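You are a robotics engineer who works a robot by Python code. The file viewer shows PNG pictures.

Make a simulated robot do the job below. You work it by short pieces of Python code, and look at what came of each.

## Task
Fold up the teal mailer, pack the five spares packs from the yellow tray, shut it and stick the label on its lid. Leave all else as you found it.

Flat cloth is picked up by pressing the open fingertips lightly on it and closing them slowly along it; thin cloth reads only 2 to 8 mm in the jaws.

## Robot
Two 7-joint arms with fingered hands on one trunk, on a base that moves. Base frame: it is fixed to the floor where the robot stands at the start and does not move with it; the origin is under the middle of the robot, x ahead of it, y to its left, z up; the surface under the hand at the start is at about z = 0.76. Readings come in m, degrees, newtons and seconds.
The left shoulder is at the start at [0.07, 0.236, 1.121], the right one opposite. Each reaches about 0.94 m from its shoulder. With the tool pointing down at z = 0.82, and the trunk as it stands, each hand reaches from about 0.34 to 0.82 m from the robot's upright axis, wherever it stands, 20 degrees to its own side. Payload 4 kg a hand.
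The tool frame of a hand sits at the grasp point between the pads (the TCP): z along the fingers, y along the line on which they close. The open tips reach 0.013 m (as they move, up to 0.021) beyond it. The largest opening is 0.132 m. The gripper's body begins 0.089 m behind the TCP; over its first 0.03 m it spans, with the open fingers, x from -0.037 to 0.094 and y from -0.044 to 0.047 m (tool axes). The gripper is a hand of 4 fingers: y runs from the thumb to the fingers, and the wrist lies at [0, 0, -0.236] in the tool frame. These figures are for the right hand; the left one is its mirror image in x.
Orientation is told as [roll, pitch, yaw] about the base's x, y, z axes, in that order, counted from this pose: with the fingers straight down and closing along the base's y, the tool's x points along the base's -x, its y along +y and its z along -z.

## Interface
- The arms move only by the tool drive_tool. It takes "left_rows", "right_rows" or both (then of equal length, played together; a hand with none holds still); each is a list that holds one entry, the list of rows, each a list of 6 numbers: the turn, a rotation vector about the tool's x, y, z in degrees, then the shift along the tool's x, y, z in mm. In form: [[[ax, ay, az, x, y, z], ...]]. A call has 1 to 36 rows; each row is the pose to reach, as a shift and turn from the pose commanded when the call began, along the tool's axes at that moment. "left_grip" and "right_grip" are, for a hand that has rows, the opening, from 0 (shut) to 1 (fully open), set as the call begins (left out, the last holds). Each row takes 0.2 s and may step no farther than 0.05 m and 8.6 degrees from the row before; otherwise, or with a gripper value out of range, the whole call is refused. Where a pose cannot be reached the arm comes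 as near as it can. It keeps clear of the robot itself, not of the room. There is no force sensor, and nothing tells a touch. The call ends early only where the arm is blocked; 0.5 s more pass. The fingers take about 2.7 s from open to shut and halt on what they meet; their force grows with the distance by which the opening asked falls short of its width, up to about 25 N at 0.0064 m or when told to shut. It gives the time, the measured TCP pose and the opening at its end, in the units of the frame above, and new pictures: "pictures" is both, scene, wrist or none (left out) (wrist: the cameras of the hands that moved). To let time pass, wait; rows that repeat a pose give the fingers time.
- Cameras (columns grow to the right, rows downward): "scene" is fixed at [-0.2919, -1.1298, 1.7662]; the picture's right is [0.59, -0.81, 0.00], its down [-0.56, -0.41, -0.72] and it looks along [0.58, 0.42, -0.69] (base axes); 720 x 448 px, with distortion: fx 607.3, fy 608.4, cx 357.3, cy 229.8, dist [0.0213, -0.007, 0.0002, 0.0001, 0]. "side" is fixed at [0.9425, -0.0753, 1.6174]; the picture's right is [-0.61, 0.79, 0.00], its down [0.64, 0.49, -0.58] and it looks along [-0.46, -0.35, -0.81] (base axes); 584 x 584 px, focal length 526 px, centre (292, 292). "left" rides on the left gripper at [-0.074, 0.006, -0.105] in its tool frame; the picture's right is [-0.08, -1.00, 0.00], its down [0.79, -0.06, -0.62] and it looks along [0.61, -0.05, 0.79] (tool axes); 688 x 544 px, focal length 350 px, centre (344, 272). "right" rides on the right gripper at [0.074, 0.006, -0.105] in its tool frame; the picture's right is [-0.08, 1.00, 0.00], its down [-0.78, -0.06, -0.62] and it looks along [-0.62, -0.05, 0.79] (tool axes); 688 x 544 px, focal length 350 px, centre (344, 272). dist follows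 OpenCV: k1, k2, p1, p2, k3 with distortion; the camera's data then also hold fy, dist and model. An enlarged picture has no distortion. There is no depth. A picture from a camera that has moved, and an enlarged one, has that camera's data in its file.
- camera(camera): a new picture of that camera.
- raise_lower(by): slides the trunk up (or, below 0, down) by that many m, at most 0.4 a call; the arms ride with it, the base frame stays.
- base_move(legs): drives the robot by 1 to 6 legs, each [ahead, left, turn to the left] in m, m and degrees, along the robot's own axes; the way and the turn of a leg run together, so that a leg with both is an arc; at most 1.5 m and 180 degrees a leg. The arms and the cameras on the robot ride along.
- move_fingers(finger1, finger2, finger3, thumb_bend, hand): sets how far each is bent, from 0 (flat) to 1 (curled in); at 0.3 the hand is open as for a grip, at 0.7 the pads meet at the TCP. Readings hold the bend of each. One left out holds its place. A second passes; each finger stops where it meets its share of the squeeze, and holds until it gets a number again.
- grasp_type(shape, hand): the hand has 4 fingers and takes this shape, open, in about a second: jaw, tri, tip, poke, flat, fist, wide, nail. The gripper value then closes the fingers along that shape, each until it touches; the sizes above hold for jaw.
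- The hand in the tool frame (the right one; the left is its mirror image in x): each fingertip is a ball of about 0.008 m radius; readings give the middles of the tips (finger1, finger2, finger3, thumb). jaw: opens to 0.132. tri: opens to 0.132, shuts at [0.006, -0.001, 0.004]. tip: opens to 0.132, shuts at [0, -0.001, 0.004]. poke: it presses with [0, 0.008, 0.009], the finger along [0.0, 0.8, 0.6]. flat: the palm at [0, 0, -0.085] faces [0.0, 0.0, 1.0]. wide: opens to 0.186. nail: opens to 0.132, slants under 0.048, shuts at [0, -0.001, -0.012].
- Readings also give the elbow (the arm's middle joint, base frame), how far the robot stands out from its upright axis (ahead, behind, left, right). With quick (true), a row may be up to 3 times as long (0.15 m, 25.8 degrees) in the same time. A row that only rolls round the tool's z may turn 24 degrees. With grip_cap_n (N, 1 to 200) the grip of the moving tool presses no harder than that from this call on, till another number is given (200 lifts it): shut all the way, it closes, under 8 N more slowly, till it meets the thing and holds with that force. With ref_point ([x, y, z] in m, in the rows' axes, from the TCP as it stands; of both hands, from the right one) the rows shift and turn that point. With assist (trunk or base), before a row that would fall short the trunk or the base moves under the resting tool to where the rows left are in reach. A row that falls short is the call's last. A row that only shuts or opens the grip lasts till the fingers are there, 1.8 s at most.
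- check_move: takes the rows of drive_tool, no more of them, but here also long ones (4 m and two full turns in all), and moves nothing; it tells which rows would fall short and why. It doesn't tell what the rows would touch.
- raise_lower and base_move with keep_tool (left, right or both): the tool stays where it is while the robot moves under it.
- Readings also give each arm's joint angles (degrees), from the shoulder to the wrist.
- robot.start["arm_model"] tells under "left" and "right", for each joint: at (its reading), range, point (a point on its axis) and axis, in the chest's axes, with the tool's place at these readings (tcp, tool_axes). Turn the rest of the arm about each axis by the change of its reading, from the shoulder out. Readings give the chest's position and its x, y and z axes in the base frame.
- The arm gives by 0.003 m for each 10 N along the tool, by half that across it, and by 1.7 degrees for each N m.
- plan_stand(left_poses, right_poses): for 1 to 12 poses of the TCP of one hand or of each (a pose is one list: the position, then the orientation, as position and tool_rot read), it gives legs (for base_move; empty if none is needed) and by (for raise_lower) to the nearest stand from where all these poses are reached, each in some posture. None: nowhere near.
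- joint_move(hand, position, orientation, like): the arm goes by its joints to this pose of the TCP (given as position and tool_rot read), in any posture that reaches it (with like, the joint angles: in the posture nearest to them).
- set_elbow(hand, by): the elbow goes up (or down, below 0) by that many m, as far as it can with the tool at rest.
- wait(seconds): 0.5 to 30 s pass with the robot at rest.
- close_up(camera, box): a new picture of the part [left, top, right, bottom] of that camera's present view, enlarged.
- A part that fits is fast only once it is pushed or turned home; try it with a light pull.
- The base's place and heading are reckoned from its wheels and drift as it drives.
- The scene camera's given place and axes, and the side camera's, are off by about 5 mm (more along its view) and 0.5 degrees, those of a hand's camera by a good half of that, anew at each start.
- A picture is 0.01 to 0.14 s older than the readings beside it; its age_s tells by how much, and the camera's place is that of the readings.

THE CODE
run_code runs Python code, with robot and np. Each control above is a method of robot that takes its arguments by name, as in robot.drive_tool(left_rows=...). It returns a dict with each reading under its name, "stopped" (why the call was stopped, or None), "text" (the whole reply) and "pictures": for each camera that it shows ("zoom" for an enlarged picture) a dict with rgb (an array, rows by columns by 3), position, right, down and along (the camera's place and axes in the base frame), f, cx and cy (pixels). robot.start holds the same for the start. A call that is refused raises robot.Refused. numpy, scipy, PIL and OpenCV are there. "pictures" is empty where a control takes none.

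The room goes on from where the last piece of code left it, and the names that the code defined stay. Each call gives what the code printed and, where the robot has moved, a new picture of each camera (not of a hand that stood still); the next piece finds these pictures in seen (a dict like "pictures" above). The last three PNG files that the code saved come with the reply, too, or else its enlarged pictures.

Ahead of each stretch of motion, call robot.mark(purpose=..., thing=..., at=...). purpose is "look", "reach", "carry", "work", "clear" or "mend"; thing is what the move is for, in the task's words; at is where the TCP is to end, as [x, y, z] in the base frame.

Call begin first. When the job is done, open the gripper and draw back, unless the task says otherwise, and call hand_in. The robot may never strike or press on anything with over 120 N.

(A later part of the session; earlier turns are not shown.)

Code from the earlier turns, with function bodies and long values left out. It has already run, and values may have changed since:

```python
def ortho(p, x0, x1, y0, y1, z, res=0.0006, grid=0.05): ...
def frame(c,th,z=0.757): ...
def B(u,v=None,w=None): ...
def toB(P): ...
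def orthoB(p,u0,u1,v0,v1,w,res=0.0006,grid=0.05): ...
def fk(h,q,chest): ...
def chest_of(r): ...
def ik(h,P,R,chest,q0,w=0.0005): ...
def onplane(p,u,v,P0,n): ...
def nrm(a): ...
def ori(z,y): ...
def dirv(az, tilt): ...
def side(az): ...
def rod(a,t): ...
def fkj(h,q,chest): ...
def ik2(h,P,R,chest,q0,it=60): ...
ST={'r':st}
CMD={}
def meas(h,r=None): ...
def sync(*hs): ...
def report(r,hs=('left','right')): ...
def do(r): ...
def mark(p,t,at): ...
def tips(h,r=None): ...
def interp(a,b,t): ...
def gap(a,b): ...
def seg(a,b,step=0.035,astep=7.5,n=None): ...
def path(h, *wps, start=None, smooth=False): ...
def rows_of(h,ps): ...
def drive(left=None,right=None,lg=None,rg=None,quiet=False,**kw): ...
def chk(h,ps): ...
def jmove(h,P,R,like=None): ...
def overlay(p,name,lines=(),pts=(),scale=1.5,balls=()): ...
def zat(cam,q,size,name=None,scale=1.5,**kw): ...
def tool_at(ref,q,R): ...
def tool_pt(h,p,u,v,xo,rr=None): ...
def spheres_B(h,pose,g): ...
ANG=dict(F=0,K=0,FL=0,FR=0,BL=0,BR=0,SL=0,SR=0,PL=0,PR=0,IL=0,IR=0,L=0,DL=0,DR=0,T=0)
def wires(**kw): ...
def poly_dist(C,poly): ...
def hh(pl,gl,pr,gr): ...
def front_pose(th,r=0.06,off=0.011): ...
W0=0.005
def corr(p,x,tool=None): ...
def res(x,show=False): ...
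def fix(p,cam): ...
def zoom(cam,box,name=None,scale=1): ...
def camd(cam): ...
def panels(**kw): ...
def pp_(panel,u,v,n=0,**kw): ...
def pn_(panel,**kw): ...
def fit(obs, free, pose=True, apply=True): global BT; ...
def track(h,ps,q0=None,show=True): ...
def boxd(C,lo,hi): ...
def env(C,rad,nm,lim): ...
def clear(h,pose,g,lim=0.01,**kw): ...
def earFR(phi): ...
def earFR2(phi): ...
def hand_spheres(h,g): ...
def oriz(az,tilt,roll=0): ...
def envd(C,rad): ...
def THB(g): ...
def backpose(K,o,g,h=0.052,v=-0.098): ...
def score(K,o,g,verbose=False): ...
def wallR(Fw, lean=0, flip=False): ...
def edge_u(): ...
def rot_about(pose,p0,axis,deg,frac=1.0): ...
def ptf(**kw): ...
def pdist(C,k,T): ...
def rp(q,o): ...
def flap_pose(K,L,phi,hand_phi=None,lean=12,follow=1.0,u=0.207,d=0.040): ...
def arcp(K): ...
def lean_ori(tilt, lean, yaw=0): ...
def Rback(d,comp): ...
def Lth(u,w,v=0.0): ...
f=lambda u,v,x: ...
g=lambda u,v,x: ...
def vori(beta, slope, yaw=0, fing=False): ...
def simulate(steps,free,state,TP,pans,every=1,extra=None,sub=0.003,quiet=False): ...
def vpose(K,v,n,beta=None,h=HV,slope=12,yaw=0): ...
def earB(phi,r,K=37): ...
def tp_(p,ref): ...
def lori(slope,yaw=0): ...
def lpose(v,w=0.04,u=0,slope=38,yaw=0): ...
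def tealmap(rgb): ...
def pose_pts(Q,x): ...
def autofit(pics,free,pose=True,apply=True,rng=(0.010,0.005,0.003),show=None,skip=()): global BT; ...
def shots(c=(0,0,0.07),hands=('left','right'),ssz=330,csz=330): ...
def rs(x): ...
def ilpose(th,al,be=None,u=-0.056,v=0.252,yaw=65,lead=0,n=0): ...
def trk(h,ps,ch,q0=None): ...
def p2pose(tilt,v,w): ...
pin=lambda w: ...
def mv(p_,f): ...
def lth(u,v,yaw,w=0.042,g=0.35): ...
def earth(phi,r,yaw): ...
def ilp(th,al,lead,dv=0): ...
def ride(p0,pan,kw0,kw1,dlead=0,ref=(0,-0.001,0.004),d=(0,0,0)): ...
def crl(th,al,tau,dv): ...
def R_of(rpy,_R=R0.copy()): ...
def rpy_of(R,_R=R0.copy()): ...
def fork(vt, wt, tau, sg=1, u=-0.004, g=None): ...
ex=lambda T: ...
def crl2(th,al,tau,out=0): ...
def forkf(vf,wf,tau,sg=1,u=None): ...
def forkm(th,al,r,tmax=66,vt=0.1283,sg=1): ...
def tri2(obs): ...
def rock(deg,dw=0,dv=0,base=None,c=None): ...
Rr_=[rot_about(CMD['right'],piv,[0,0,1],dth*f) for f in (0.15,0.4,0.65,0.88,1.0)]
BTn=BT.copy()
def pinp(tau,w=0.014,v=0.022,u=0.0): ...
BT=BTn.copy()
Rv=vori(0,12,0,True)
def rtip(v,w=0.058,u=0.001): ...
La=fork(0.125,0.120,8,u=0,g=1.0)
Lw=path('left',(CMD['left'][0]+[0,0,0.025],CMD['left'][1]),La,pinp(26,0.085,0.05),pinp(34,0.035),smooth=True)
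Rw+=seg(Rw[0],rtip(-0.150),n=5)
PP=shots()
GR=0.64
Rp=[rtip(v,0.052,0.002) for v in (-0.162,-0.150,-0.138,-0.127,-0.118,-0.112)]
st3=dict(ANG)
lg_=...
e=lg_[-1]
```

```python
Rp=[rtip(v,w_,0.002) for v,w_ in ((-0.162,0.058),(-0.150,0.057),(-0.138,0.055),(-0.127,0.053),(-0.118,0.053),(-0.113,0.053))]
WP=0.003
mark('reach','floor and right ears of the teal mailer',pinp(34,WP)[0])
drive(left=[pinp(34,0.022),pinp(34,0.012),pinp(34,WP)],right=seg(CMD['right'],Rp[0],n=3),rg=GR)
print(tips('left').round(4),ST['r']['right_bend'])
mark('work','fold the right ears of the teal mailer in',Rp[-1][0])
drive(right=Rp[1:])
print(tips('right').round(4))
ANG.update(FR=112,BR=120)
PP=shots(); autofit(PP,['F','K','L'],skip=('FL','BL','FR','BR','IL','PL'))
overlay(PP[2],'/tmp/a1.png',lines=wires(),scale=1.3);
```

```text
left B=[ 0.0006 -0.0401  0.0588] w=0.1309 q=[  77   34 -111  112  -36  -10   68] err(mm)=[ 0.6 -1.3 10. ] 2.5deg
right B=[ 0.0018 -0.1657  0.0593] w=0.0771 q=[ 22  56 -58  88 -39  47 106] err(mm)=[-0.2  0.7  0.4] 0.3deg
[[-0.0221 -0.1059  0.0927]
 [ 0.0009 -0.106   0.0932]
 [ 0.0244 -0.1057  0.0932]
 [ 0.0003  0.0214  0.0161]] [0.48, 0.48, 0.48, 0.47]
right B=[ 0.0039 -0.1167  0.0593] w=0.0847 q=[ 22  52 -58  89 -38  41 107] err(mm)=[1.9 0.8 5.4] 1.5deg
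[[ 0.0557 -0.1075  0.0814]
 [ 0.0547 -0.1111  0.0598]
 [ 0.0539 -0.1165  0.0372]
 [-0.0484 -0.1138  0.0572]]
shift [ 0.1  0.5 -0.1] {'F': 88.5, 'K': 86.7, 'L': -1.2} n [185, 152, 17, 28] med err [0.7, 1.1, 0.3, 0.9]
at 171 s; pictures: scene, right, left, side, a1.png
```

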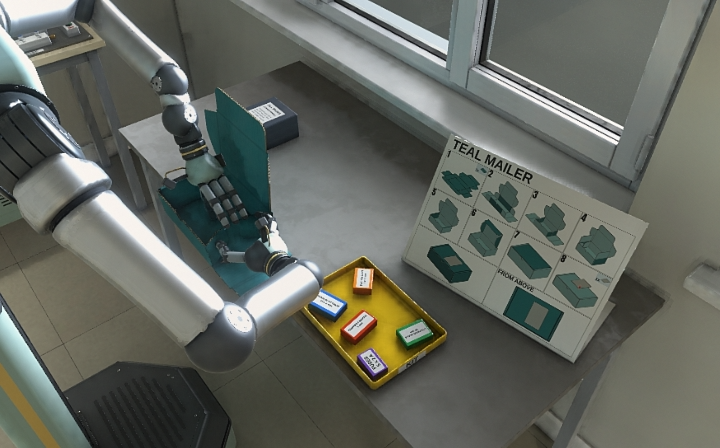

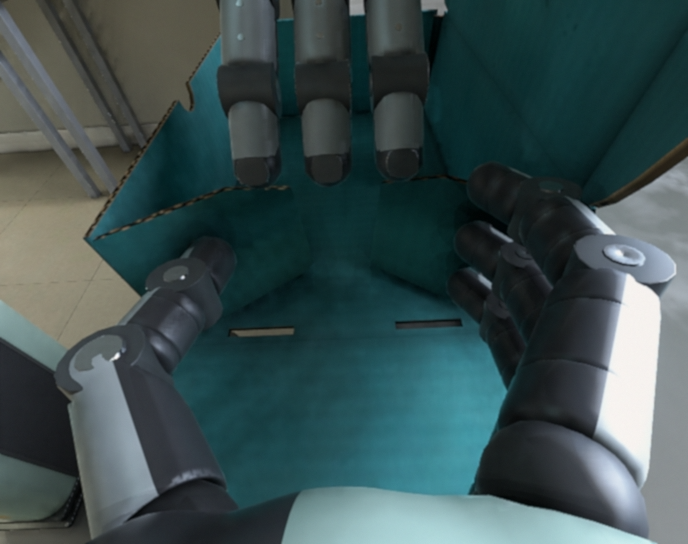

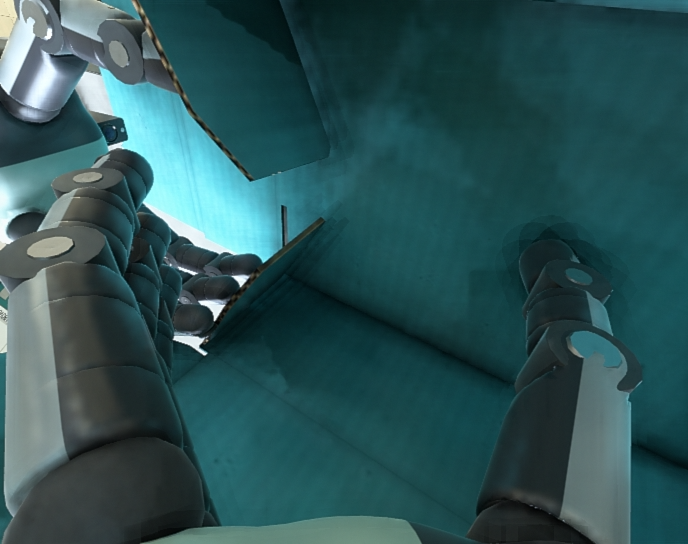

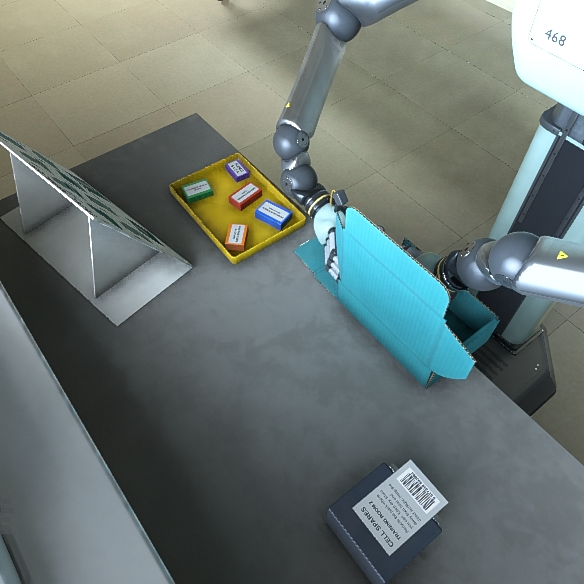

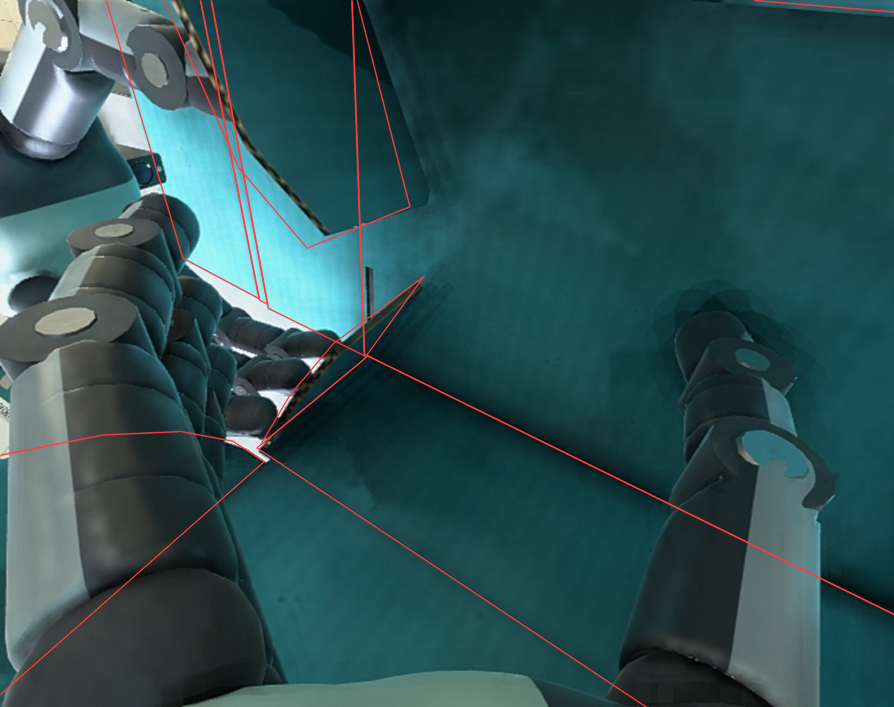

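```python
ANG.update(F=86,FR=106,BR=106)
def irpose(u=-0.048,v=-0.253,yaw=78,lead=15):
    R=BT[:3,:3]@rod(np.array([1.,0,0]),np.radians(-lead))@BT[:3,:3].T@ori([np.cos(np.radians(yaw)),np.sin(np.radians(yaw)),0],[0,0,1])
    return (tool_at((0,-0.001,0.004),(u,v,W0),R),R)
pinR=irpose(yaw=76,lead=16); preR=(pinR[0]+BT[:3,:3]@np.array([-0.009,-0.040,0.003]),pinR[1])
Ra=CMD['right']
w0=(Ra[0]+BT[:3,:3]@np.array([0,-0.035,0.012]),Ra[1])
w1=(B(-0.022,-0.215,0.078),interp(Ra,preR,0.28)[1]); w2=(B(-0.062,-0.290,0.056),interp(Ra,preR,0.72)[1])
Rw=path('right',w0,(w1[0],w1[1],0.035,8.2),(w2[0],w2[1],0.035,8.2),(preR[0],preR[1],0.035,8.2),smooth=True)+seg(preR,pinR,n=3)
Lhold=pinp(19,WP)
for i,p_ in enumerate(Rw): g_=round(max(0.3,0.64-0.07*max(0,i-3)),2); print(toB(p_[0]).round(3),clear('right',p_,g_,0.012),hh(Lhold,1.0,p_,g_) if i<4 else '')
k0=dict(SR=0,PR=0,IR=0)
def crlR(th,al,tau,dv,P0=None): return ride(P0 or pinR,'IR',k0,dict(SR=th,PR=al,IR=al),-(tau-16-th-2*al),d=(0,-dv,0))
curlR=[(0,3,23,0),(0,7,31,-0.001),(0,11,39,-0.001),(2,14,46,-0.002),(7,16,53,-0.002),(14,17,59,-0.002),(22,17,64,-0.002),(30,16.5,68,-0.001),(38,15.5,71,-0.001),(46,14.5,73,0),(52,13.5,74,0)]
CR=[crlR(*c) for c in curlR]
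for c,p_ in list(zip(curlR,CR))[::2]: print(c,toB(p_[0]).round(3),clear('right',p_,0.0,0.008,SR=c[0],PR=c[1],IR=c[1]),'|',clear('left',pinp(17),1.0,0.012,SR=c[0],PR=c[1],IR=c[1]),hh(pinp(17),1.0,p_,0.0))
o=track('right',Rw+CR); print([x[0].round().astype(int).tolist() for x in o[::3]]); chk('right',Rw+CR)
```

```text
[ 0.002 -0.135  0.06 ] BR:f1.3.00 8, DR:f1.2.25 9 f1.2.75-th.3.00 14
[ 0.001 -0.152  0.065]  f3.3.00-f2.3.00 25
[-0.004 -0.168  0.069]  f3.3.00-f2.3.00 37
[-0.01  -0.184  0.072]  f3.3.00-f3.3.00 50
[-0.016 -0.199  0.075]  
[-0.022 -0.215  0.076]  
[-0.03  -0.23   0.074]  
[-0.038 -0.245  0.069]  
[-0.046 -0.26   0.065]  
[-0.054 -0.275  0.06 ]  
[-0.06  -0.287  0.054]  
[-0.061 -0.292  0.045]  
[-0.06  -0.293  0.033]  
[-0.059 -0.295  0.022]  
[-0.058 -0.296  0.01 ]  
[-0.055 -0.283  0.009]  
[-0.052 -0.27   0.008]  
[-0.049 -0.256  0.007]  
(0, 3, 23, 0) [-0.049 -0.256  0.013] IR:f1.3.00 -3 | floor:th.3.00 -0, FR:f1.2.00 -1, BR:f3.2.00 -1, table:th.3.00 2 f1.3.00-f2.3.00 118
(0, 11, 39, -0.001) [-0.049 -0.25   0.029] IR:f1.3.00 -2 | floor:th.3.00 -0, FR:f1.2.00 -1, BR:f3.2.00 -1, table:th.3.00 2 f1.3.00-f2.3.00 108
(7, 16, 53, -0.002) [-0.049 -0.24   0.053] IR:th.3.00 -2 | floor:th.3.00 -0, FR:f1.2.00 -1, BR:f3.2.00 -1, table:th.3.00 2 f1.3.00-f2.3.00 95
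(22, 17, 64, -0.002) [-0.049 -0.222  0.084] IR:th.3.00 -2 | floor:th.3.00 -0, FR:f1.2.00 -1, BR:f3.2.00 -1, table:th.3.00 2 f1.3.00-f2.3.00 81
(38, 15.5, 71, -0.001) [-0.049 -0.2    0.109] IR:th.3.00 -1 | floor:th.3.00 -0, FR:f1.2.00 -1, BR:f3.2.00 -1, table:th.3.00 2 f1.2.50-f2.3.00 71
(52, 13.5, 74, 0) [-0.049 -0.179  0.125] IR:f3.3.00 -1 | floor:th.3.00 -0, FR:f1.2.00 -1, BR:f3.2.00 -1, table:th.3.00 2 f1.2.00-f2.3.00 59
right max err 0.0 min margin 3 end q [ 50.  59. -70. 141. -75. -33.  72.] elbow [-0.17 -0.54  0.39]
[[22, 53, -57, 88, -39, 43, 107], [20, 61, -56, 92, -37, 45, 95], [15, 69, -57, 96, -29, 47, 77], [9, 75, -59, 96, -18, 50, 55], [7, 73, -62, 91, -11, 53, 35], [7, 69, -64, 88, -7, 52, 22], [9, 72, -63, 97, -10, 39, 21], [14, 80, -61, 118, -20, 6, 24], [24, 76, -57, 134, -45, -22, 39], [43, 62, -63, 141, -73, -33, 66]]
every row is in reach
right fingertips at the last pose, as now bent (base frame): [[0.268, -0.329, 0.886], [0.289, -0.337, 0.891], [0.31, -0.345, 0.896], [0.262, -0.433, 0.865]]
at 171 s; pictures: scene, side
```

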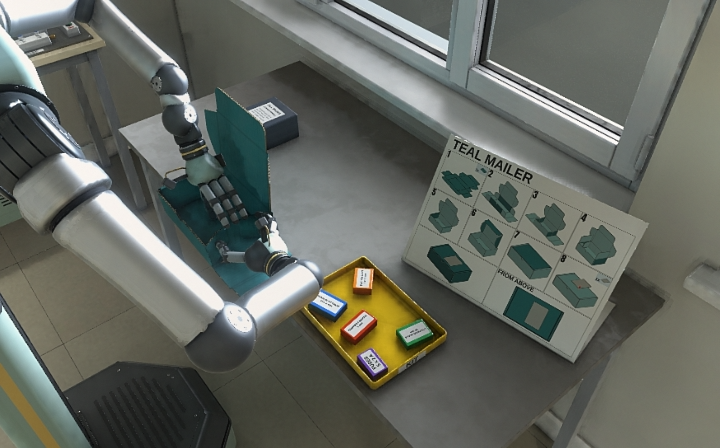

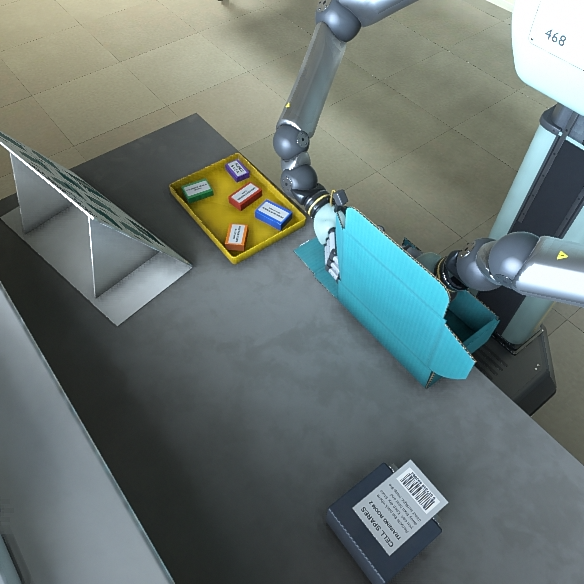

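```python
z=zat('scene',(0.06,-0.13,0.15),200,'/tmp/a1.png',1.2,lines=wires())
Db=[rtip(v,w_,u) for v,w_,u in ((-0.135,0.057,0.001),(-0.158,0.070,-0.006),(-0.160,0.098,-0.016),(-0.152,0.124,-0.012),(-0.148,0.132,0.010),(-0.147,0.132,0.034),(-0.146,0.130,0.056),(-0.145,0.128,0.070),(-0.150,0.126,0.046),(-0.170,0.118,0.022),(-0.195,0.104,0.002))]
st3=dict(ANG); 
lg_=simulate([{'right':(p_,GR)} for p_ in Db],['DR','L'],st3,{'DR':40,'L':0},['DR','L','K','T'])
print([hh(pinp(17),1.0,p_,GR) for p_ in Db])
```

```text
0 DR=30 L=-0 [0. 0. 0.]  
1 DR=30 L=-0 [0. 0. 0.]  
2 DR=30 L=-0 [0. 0. 0.]  
3 DR=30 L=-0 [0. 0. 0.]  
4 DR=21 L=-7 [1.4 0.2 0.1] DR<r:f2.2.25 1.4 
5 DR=-5 L=-8 [ 3.   0.6 -0.3] DR<r:f3.2.75 3.0 
6 DR=-32 L=-10 [ 3.6  2.3 -0.9] DR<r:f3.3.00 4.3 
7 DR=-46 L=-11 [ 3.   3.8 -0.5] DR<r:f3.3.00 4.9 
8 DR=-24 L=-2 [ 2.   0.9 -0.2] DR<r:f2.3.00 2.2 
9 DR=-20 L=-0 [0. 0. 0.]  
10 DR=-20 L=-0 [0. 0. 0.]  
['f3.3.00-f2.3.00 14', 'f3.3.00-f2.3.00 27', 'f3.3.00-f3.3.00 31', 'f3.2.00-f3.3.00 36', 'f3.2.00-f3.3.00 46', 'f1.1.50-th.3.00 44', 'f2.1.50-th.3.00 42', 'f3.1.50-th.3.00 40', 'f2.1.75-th.3.00 43', 'f1.2.00-th.3.00 54', 'f3.3.00-f3.3.00 70']
at 171 s; pictures: a1.png
```

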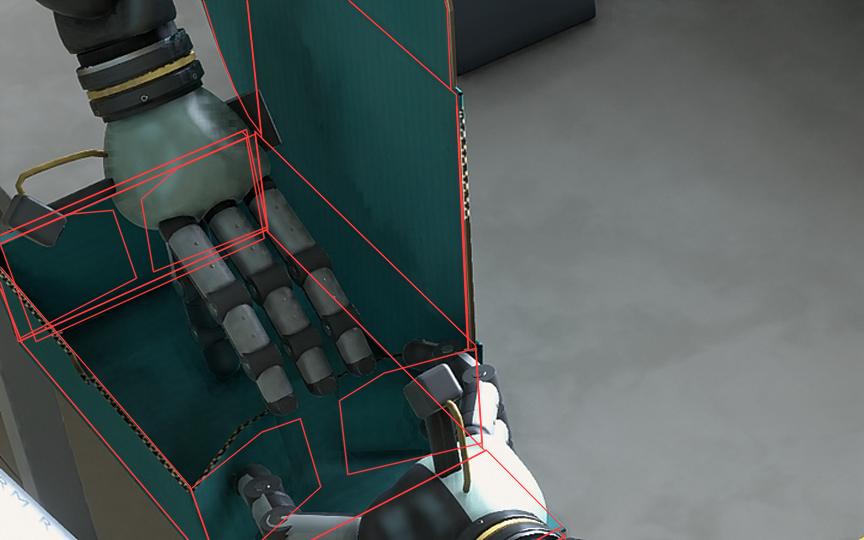

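```python
mark('work','hold the right ears of the teal mailer in',pinp(19,WP)[0])
drive(left=[pinp(t,WP,0.0215) for t in (29,24,19)]); print(tips('left').round(4))
Db=[rtip(v,w_,u) for v,w_,u in ((-0.130,0.057,0.002),(-0.156,0.068,-0.004),(-0.160,0.098,-0.016),(-0.152,0.124,-0.012),(-0.148,0.132,0.010),(-0.147,0.132,0.030),(-0.147,0.131,0.046),(-0.152,0.128,0.032),(-0.172,0.120,0.014),(-0.197,0.106,-0.002))]
mark('mend','right dust flap of the teal mailer',Db[-1][0])
drive(right=Db)
ANG.update(DR=2,FR=105,BR=105)
PP=shots(); autofit(PP,['F','K','L','DR'],skip=('FL','BL','FR','BR','IL','PL'),rng=(0.015,0.008,0.004,0.003))
print(tips('left').round(4))
overlay(PP[3],'/tmp/a1.png',lines=wires(),scale=1.3);
```

```text
left B=[ 0.0014 -0.0544  0.0397] w=0.1317 q=[  81   20 -112  107  -50  -13   81] err(mm)=[ 1.4 -5.3  8.2] 1.7deg
[[-0.0209 -0.1266  0.0567]
 [ 0.0021 -0.1267  0.057 ]
 [ 0.0256 -0.1264  0.0569]
 [ 0.0005  0.0181  0.014 ]]
right B=[-0.0039 -0.2004  0.1103] w=0.0844 q=[ 19  65 -52  96 -39  49 110] err(mm)=[-1.9  1.   3.4] 0.2deg
shift [-0.   0.4  0. ] {'F': 86.9, 'K': 85.5, 'L': -2.5, 'DR': -5.0} n [171, 170, 1, 83] med err [0.8, 1.1, 3.5, 0.6]
[[-0.0223 -0.1242  0.0567]
 [ 0.0004 -0.1248  0.0564]
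 [ 0.0234 -0.1239  0.0561]
 [ 0.0008  0.0192  0.0143]]
at 175 s; pictures: scene, right, left, side, a1.png
```

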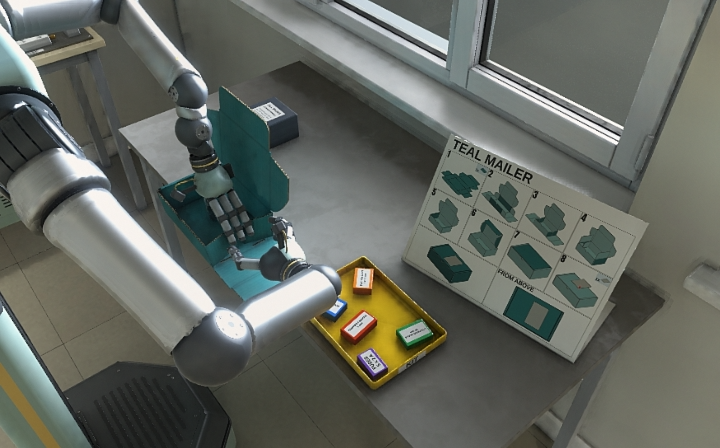

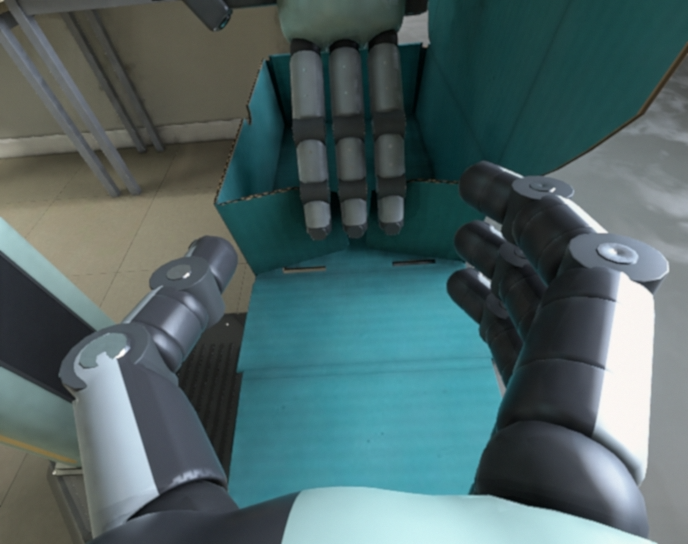

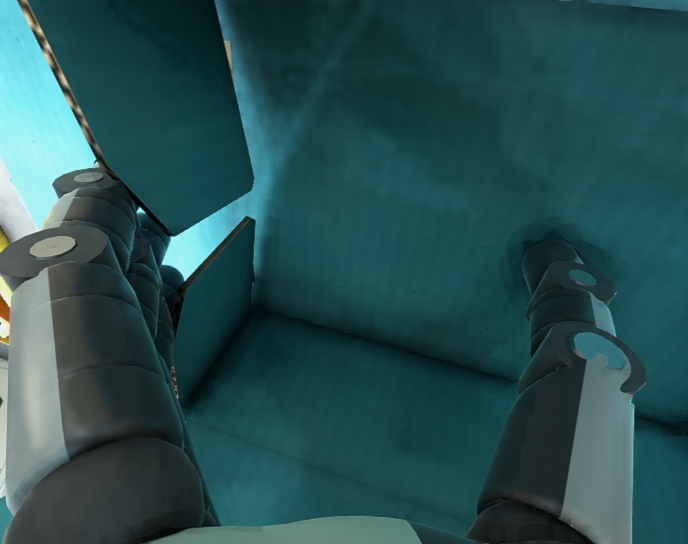

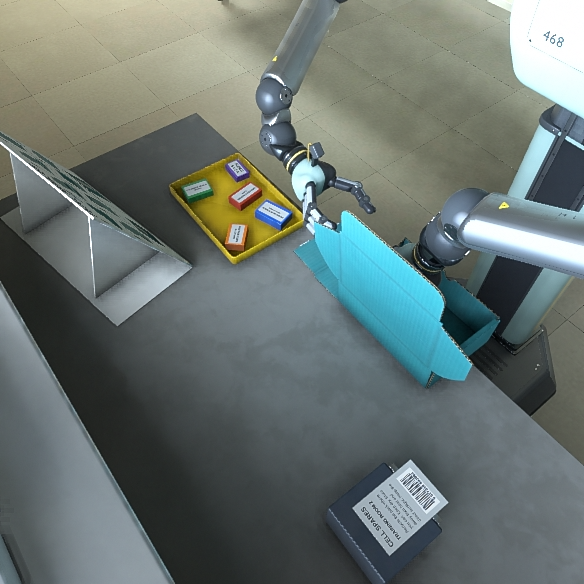

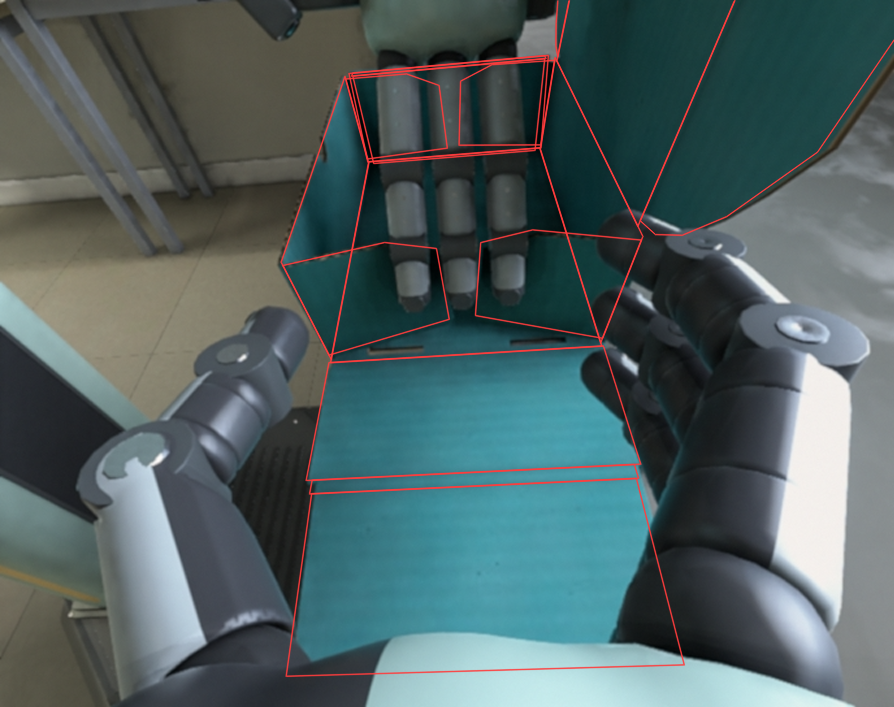

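```python
ANG.update(F=86,K=86)
pinR=irpose(yaw=76,lead=16); preR=(pinR[0]+BT[:3,:3]@np.array([-0.009,-0.040,0.003]),pinR[1]); Ra=CMD['right']
w2=(B(-0.060,-0.288,0.056),interp(Ra,preR,0.70)[1])
Rw=path('right',(w2[0],w2[1],0.035,8.2),(preR[0],preR[1],0.035,8.2),smooth=True)+seg(preR,pinR,n=3)
print([clear('right',p_,round(max(0.3,0.64-0.06*i),2),0.01) for i,p_ in enumerate(Rw)])
mark('reach','right side flap of the teal mailer',pinR[0])
drive(right=Rw,rg=0.3); print(tips('right').round(4))
p=camd('right'); overlay(p,'/tmp/a1.png',lines=wires(),scale=1.3);
```

```text
['', '', '', '', '', '', '', '', '', '', '', '', '', '', '']
right B=[-0.049  -0.255   0.0066] w=0.0395 q=[ 10  68 -66  90  -6  48  23] err(mm)=[-0.1  1.4 -0.4] 0.2deg
[[-0.0713 -0.2366  0.0314]
 [-0.0476 -0.2431  0.0321]
 [-0.0254 -0.2479  0.0339]
 [-0.0471 -0.2591 -0.0237]]
at 178 s; pictures: scene, right, side, a1.png
```

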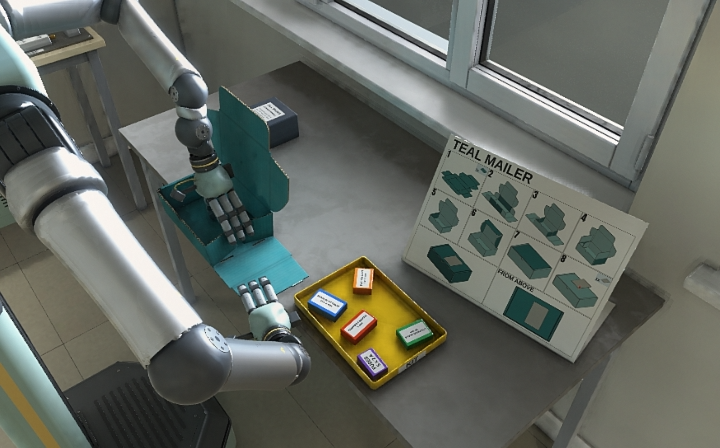

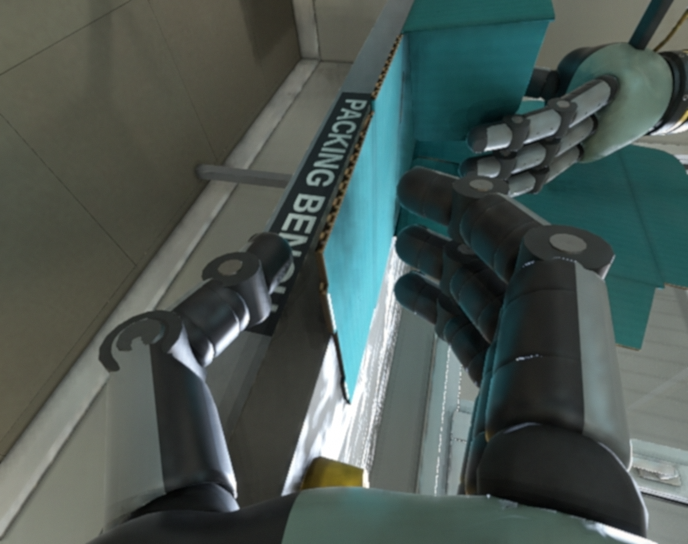

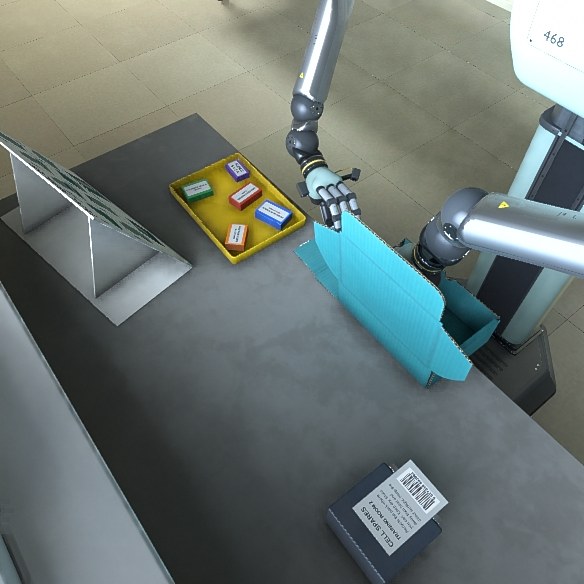

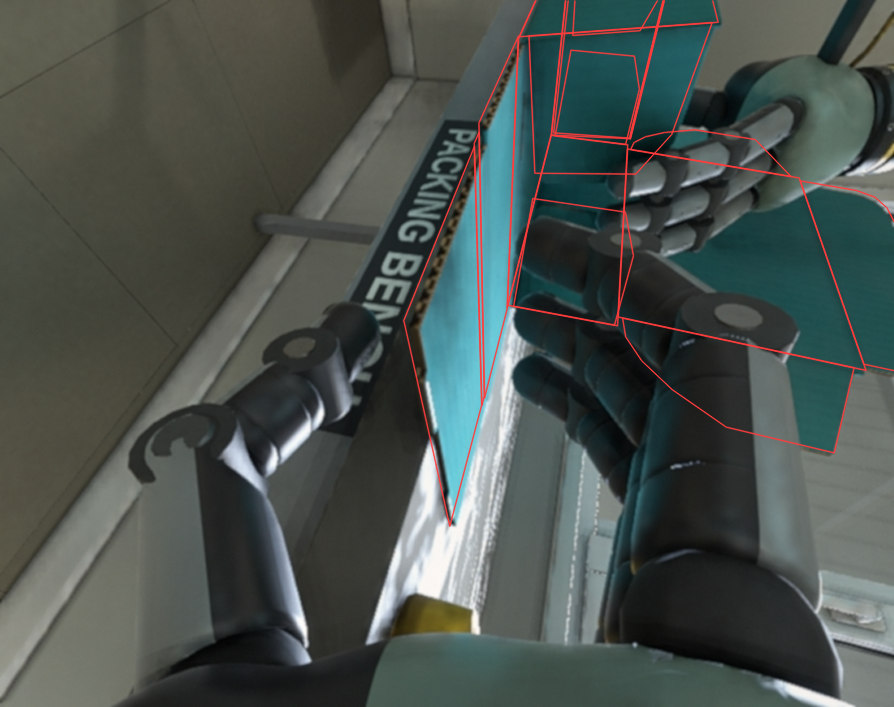

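```python
PINR=CMD['right']
CR=[crlR(*c,P0=PINR) for c in curlR]
mark('work','raise the right side wall of the teal mailer',CR[-1][0])
drive(right=[PINR],rg=0.0); print(ST['r']['right_bend'])
assert ST['r']['right_gripper_width']<0.012
drive(right=CR)
ANG.update(SR=53,PR=12,IR=12)
PP=shots(); autofit(PP,['F','K','L','SR','IR'],skip=('FL','BL','FR','BR','IL','PL'),rng=(0.015,0.008,0.004,0.003))
print(tips('left').round(4)); print(tips('right').round(4))
overlay(PP[3],'/tmp/a1.png',lines=wires(),scale=1.3);
```

```text
right B=[-0.0488 -0.2544  0.0064] w=0.0024 q=[ 10  68 -66  90  -6  48  23] err(mm)=[ 0.2  2.  -0.6] 0.2deg
[0.68, 0.69, 0.7, 0.69]
right B=[-0.0486 -0.1779  0.1247] w=0.0015 q=[ 47  58 -64 142 -79 -33  74] err(mm)=[0.4 0.7 0.2] 0.6deg
shift [ 1.1  0.6 -0.2] {'F': 84.5, 'K': 84.7, 'L': -0.7, 'SR': 61.1, 'IR': -2.6} n [73, 167, 0, 53] med err [1.0, 0.5, None, 0.4]
[[-0.0227 -0.1274  0.0574]
 [ 0.0006 -0.1263  0.057 ]
 [ 0.024  -0.1258  0.0572]
 [-0.0006  0.018   0.0148]]
[[-0.07   -0.1678  0.1185]
 [-0.0479 -0.1695  0.1224]
 [-0.0254 -0.1721  0.1278]
 [-0.0477 -0.185   0.1206]]
at 183 s; pictures: scene, right, side, a1.png
```

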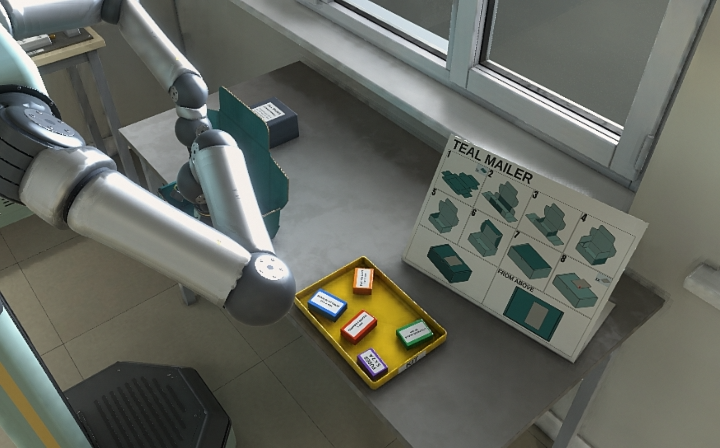

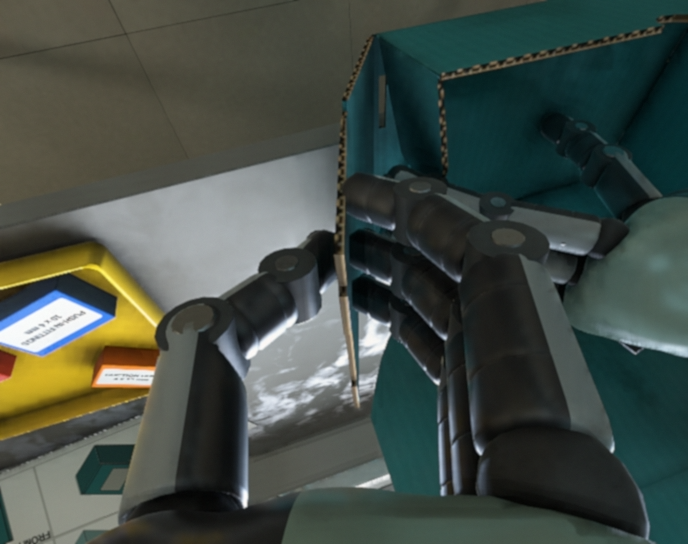

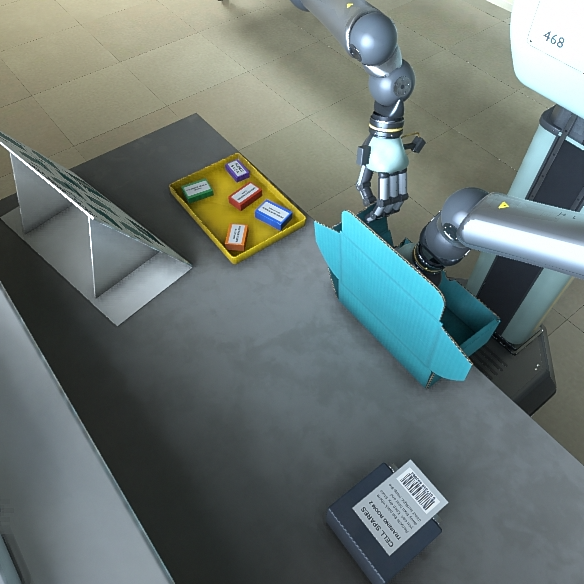

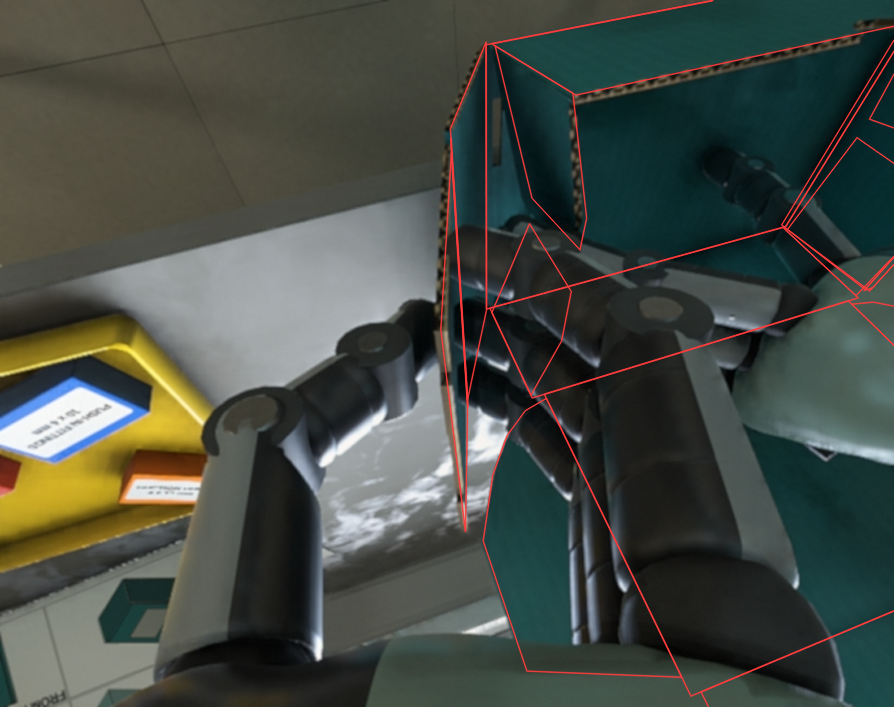

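```python
ANG.update(SR=57,PR=9,IR=9,F=85,K=85)
mark('clear','right ears of the teal mailer',pinp(38,WP)[0])
drive(left=[pinp(t,WP,0.0205) for t in (25,31.5,38)]); print(tips('left').round(4))
r=do(robot.move_fingers(hand='left',finger1=0.88,finger2=0.88,finger3=0.88)); print(r['left_bend'],r['left_fingertips']); report(r,('left',))
z=zat('right',(0,-0.1,0.05),420,'/tmp/a1.png',1.2)
```

```text
left B=[-0.001  -0.0352  0.0623] w=0.1318 q=[  76   37 -111  113  -33   -8   64] err(mm)=[-1.   1.7  9.4] 3.0deg
[[-0.0236 -0.0989  0.1004]
 [-0.0003 -0.0989  0.1007]
 [ 0.0231 -0.0984  0.1006]
 [-0.0019  0.0221  0.0177]]
[0.57, 0.57, 0.57, 0.31] [[-0.0229, 0.0257, 0.0113], [-0.0007, 0.0262, 0.0104], [0.023, 0.0266, 0.0101], [0.0002, -0.0744, 0.0046]]
left B=[-0.0009 -0.0369  0.0627] w=0.0875 q=[  76   37 -111  113  -32   -8   64] err(mm)=[-0.9 -0.   9.8] 2.6deg
at 186 s; pictures: scene, left, side, a1.png
```

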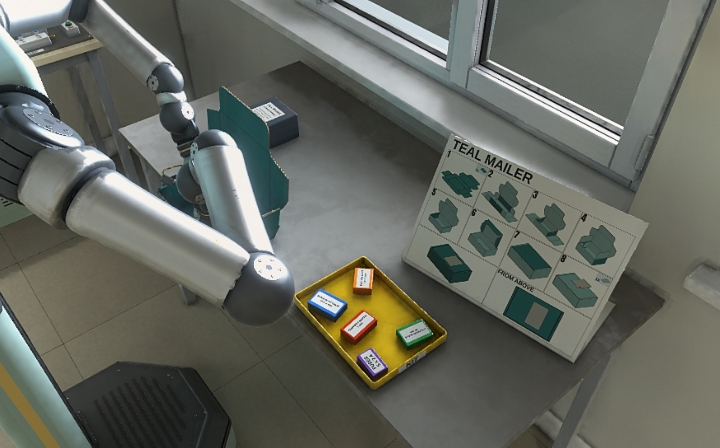

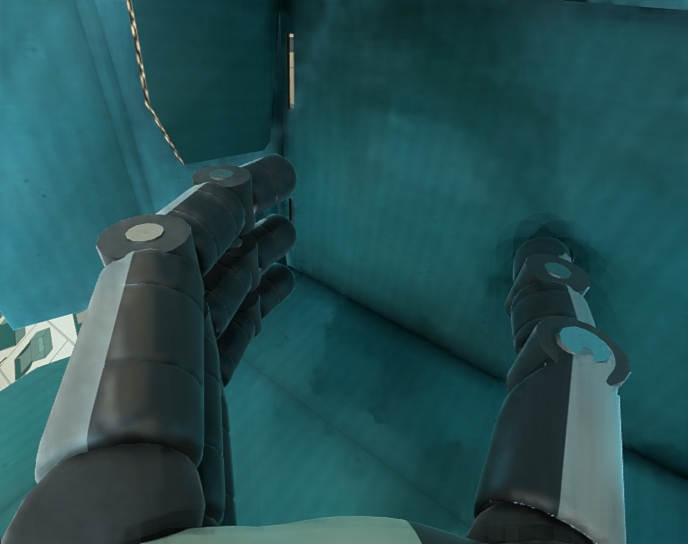

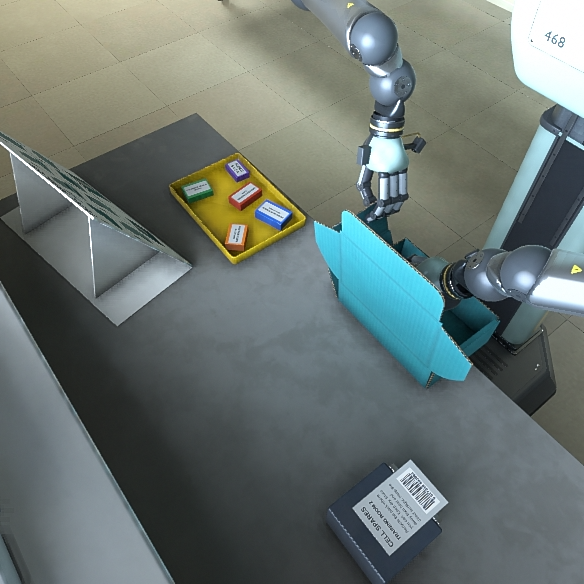

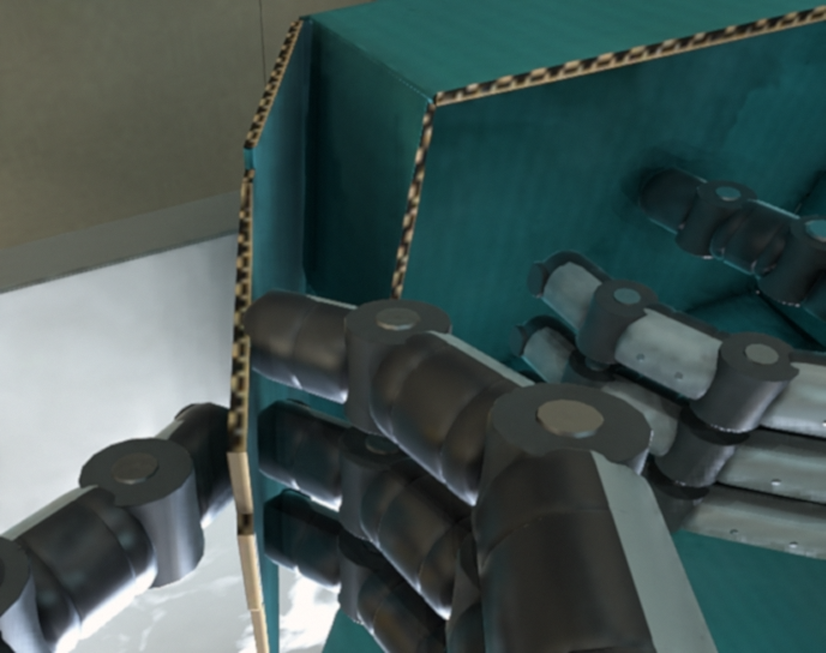

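```python
C2=[crlR(*c,P0=PINR) for c in [(60,12,75,0),(67,11,76,0),(74,10,77,0),(80,9,78,0),(85,8.3,79,0),(88,8,80,0)]]
mark('work','raise the right side wall of the teal mailer',C2[-1][0])
drive(right=C2,left=[pinp(t,WP-0.001,0.021) for t in (41,44,47,49,50,50)]); print(ST['r']['left_bend'],tips('left').round(4))
ANG.update(SR=88,PR=8,IR=8,FR=89,BR=89)
PP=shots(); autofit(PP,['F','K','L','SR','IR'],skip=('FL','BL','FR','BR','IL','PL'),rng=(0.015,0.008,0.004,0.003))
overlay(PP[2],'/tmp/a1.png',lines=wires(),scale=1.3)
PIN2=CMD['right']; k1=dict(SR=88,PR=8,IR=8)
def crl2R(th,al,tau,out=0):
    ps_=np.radians(th+2*al); return ride(PIN2,'IR',k1,dict(SR=th,PR=al,IR=al),-((tau-80)-(th+2*al-104)),d=(0,-out*np.cos(ps_),out*np.sin(ps_)))
Rr_=[crl2R(*c) for c in [(83,6.5,77),(75,5,71),(67,3.5,64),(59,2,57),(52,1,51,0.004),(48,1,46,0.018),(46,1,41,0.034)]]
mark('clear','right side flap of the teal mailer',Rr_[-1][0])
drive(right=Rr_,rg=0.25)
ANG.update(SR=41,PR=3,IR=4)
PP=shots(); autofit(PP,['F','K','L','SR','IR'],skip=('FL','BL','FR','BR','IL','PL'),rng=(0.02,0.01,0.004,0.003))
print(ST['r']['left_bend'],tips('left').round(4)); print(tips('right').round(4)); overlay(PP[3],'/tmp/a2.png',lines=wires(),scale=1.3); print(pp_('IR',0,-0.275))
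```

```text
left B=[-0.0005 -0.0215  0.0739] w=0.0495 q=[  73   46 -112  113  -21    2   55] err(mm)=[-0.5  3.3 11.1] 2.8deg
right B=[-0.0484 -0.11    0.1411] w=0.0012 q=[ 79  34 -95 140 -84 -30 106] err(mm)=[ 0.6 -1.   0.3] 0.7deg
[0.83, 0.83, 0.84, 0.32] [[-0.0233 -0.0033  0.073 ]
 [-0.0003 -0.0033  0.0721]
 [ 0.0217 -0.0007  0.0726]
 [-0.0011  0.0221  0.0184]]
shift [0.1 0.6 0.5] {'F': 81.8, 'K': 84.4, 'L': -0.7, 'SR': 88.5, 'IR': 6.2} n [137, 163, 7, 103] med err [0.6, 0.8, 3.4, 0.8]
right B=[-0.0481 -0.2354  0.1313] w=0.0334 q=[ 56  90 -96 129 -20  11  34] err(mm)=[2.1 1.3 0.5] 0.1deg
shift [ 0.7 -2.7 -0.1] {'F': 85.2, 'K': 86.2, 'L': -3.0, 'SR': 39.2, 'IR': -0.9} n [163, 154, 29, 93] med err [1.1, 0.8, 0.7, 0.8]
[0.88, 0.88, 0.88, 0.22] [[-0.022   0.01    0.0758]
 [ 0.0012  0.0085  0.0762]
 [ 0.0237  0.0083  0.076 ]
 [ 0.001   0.0255  0.0173]]
[[-0.0687 -0.2085  0.1422]
 [-0.047  -0.2132  0.146 ]
 [-0.0249 -0.2176  0.1499]
 [-0.0472 -0.2472  0.1096]]
[ 0.     -0.2361  0.1033]
at 190 s; pictures: scene, right, left, side, a1.png, a2.png
```

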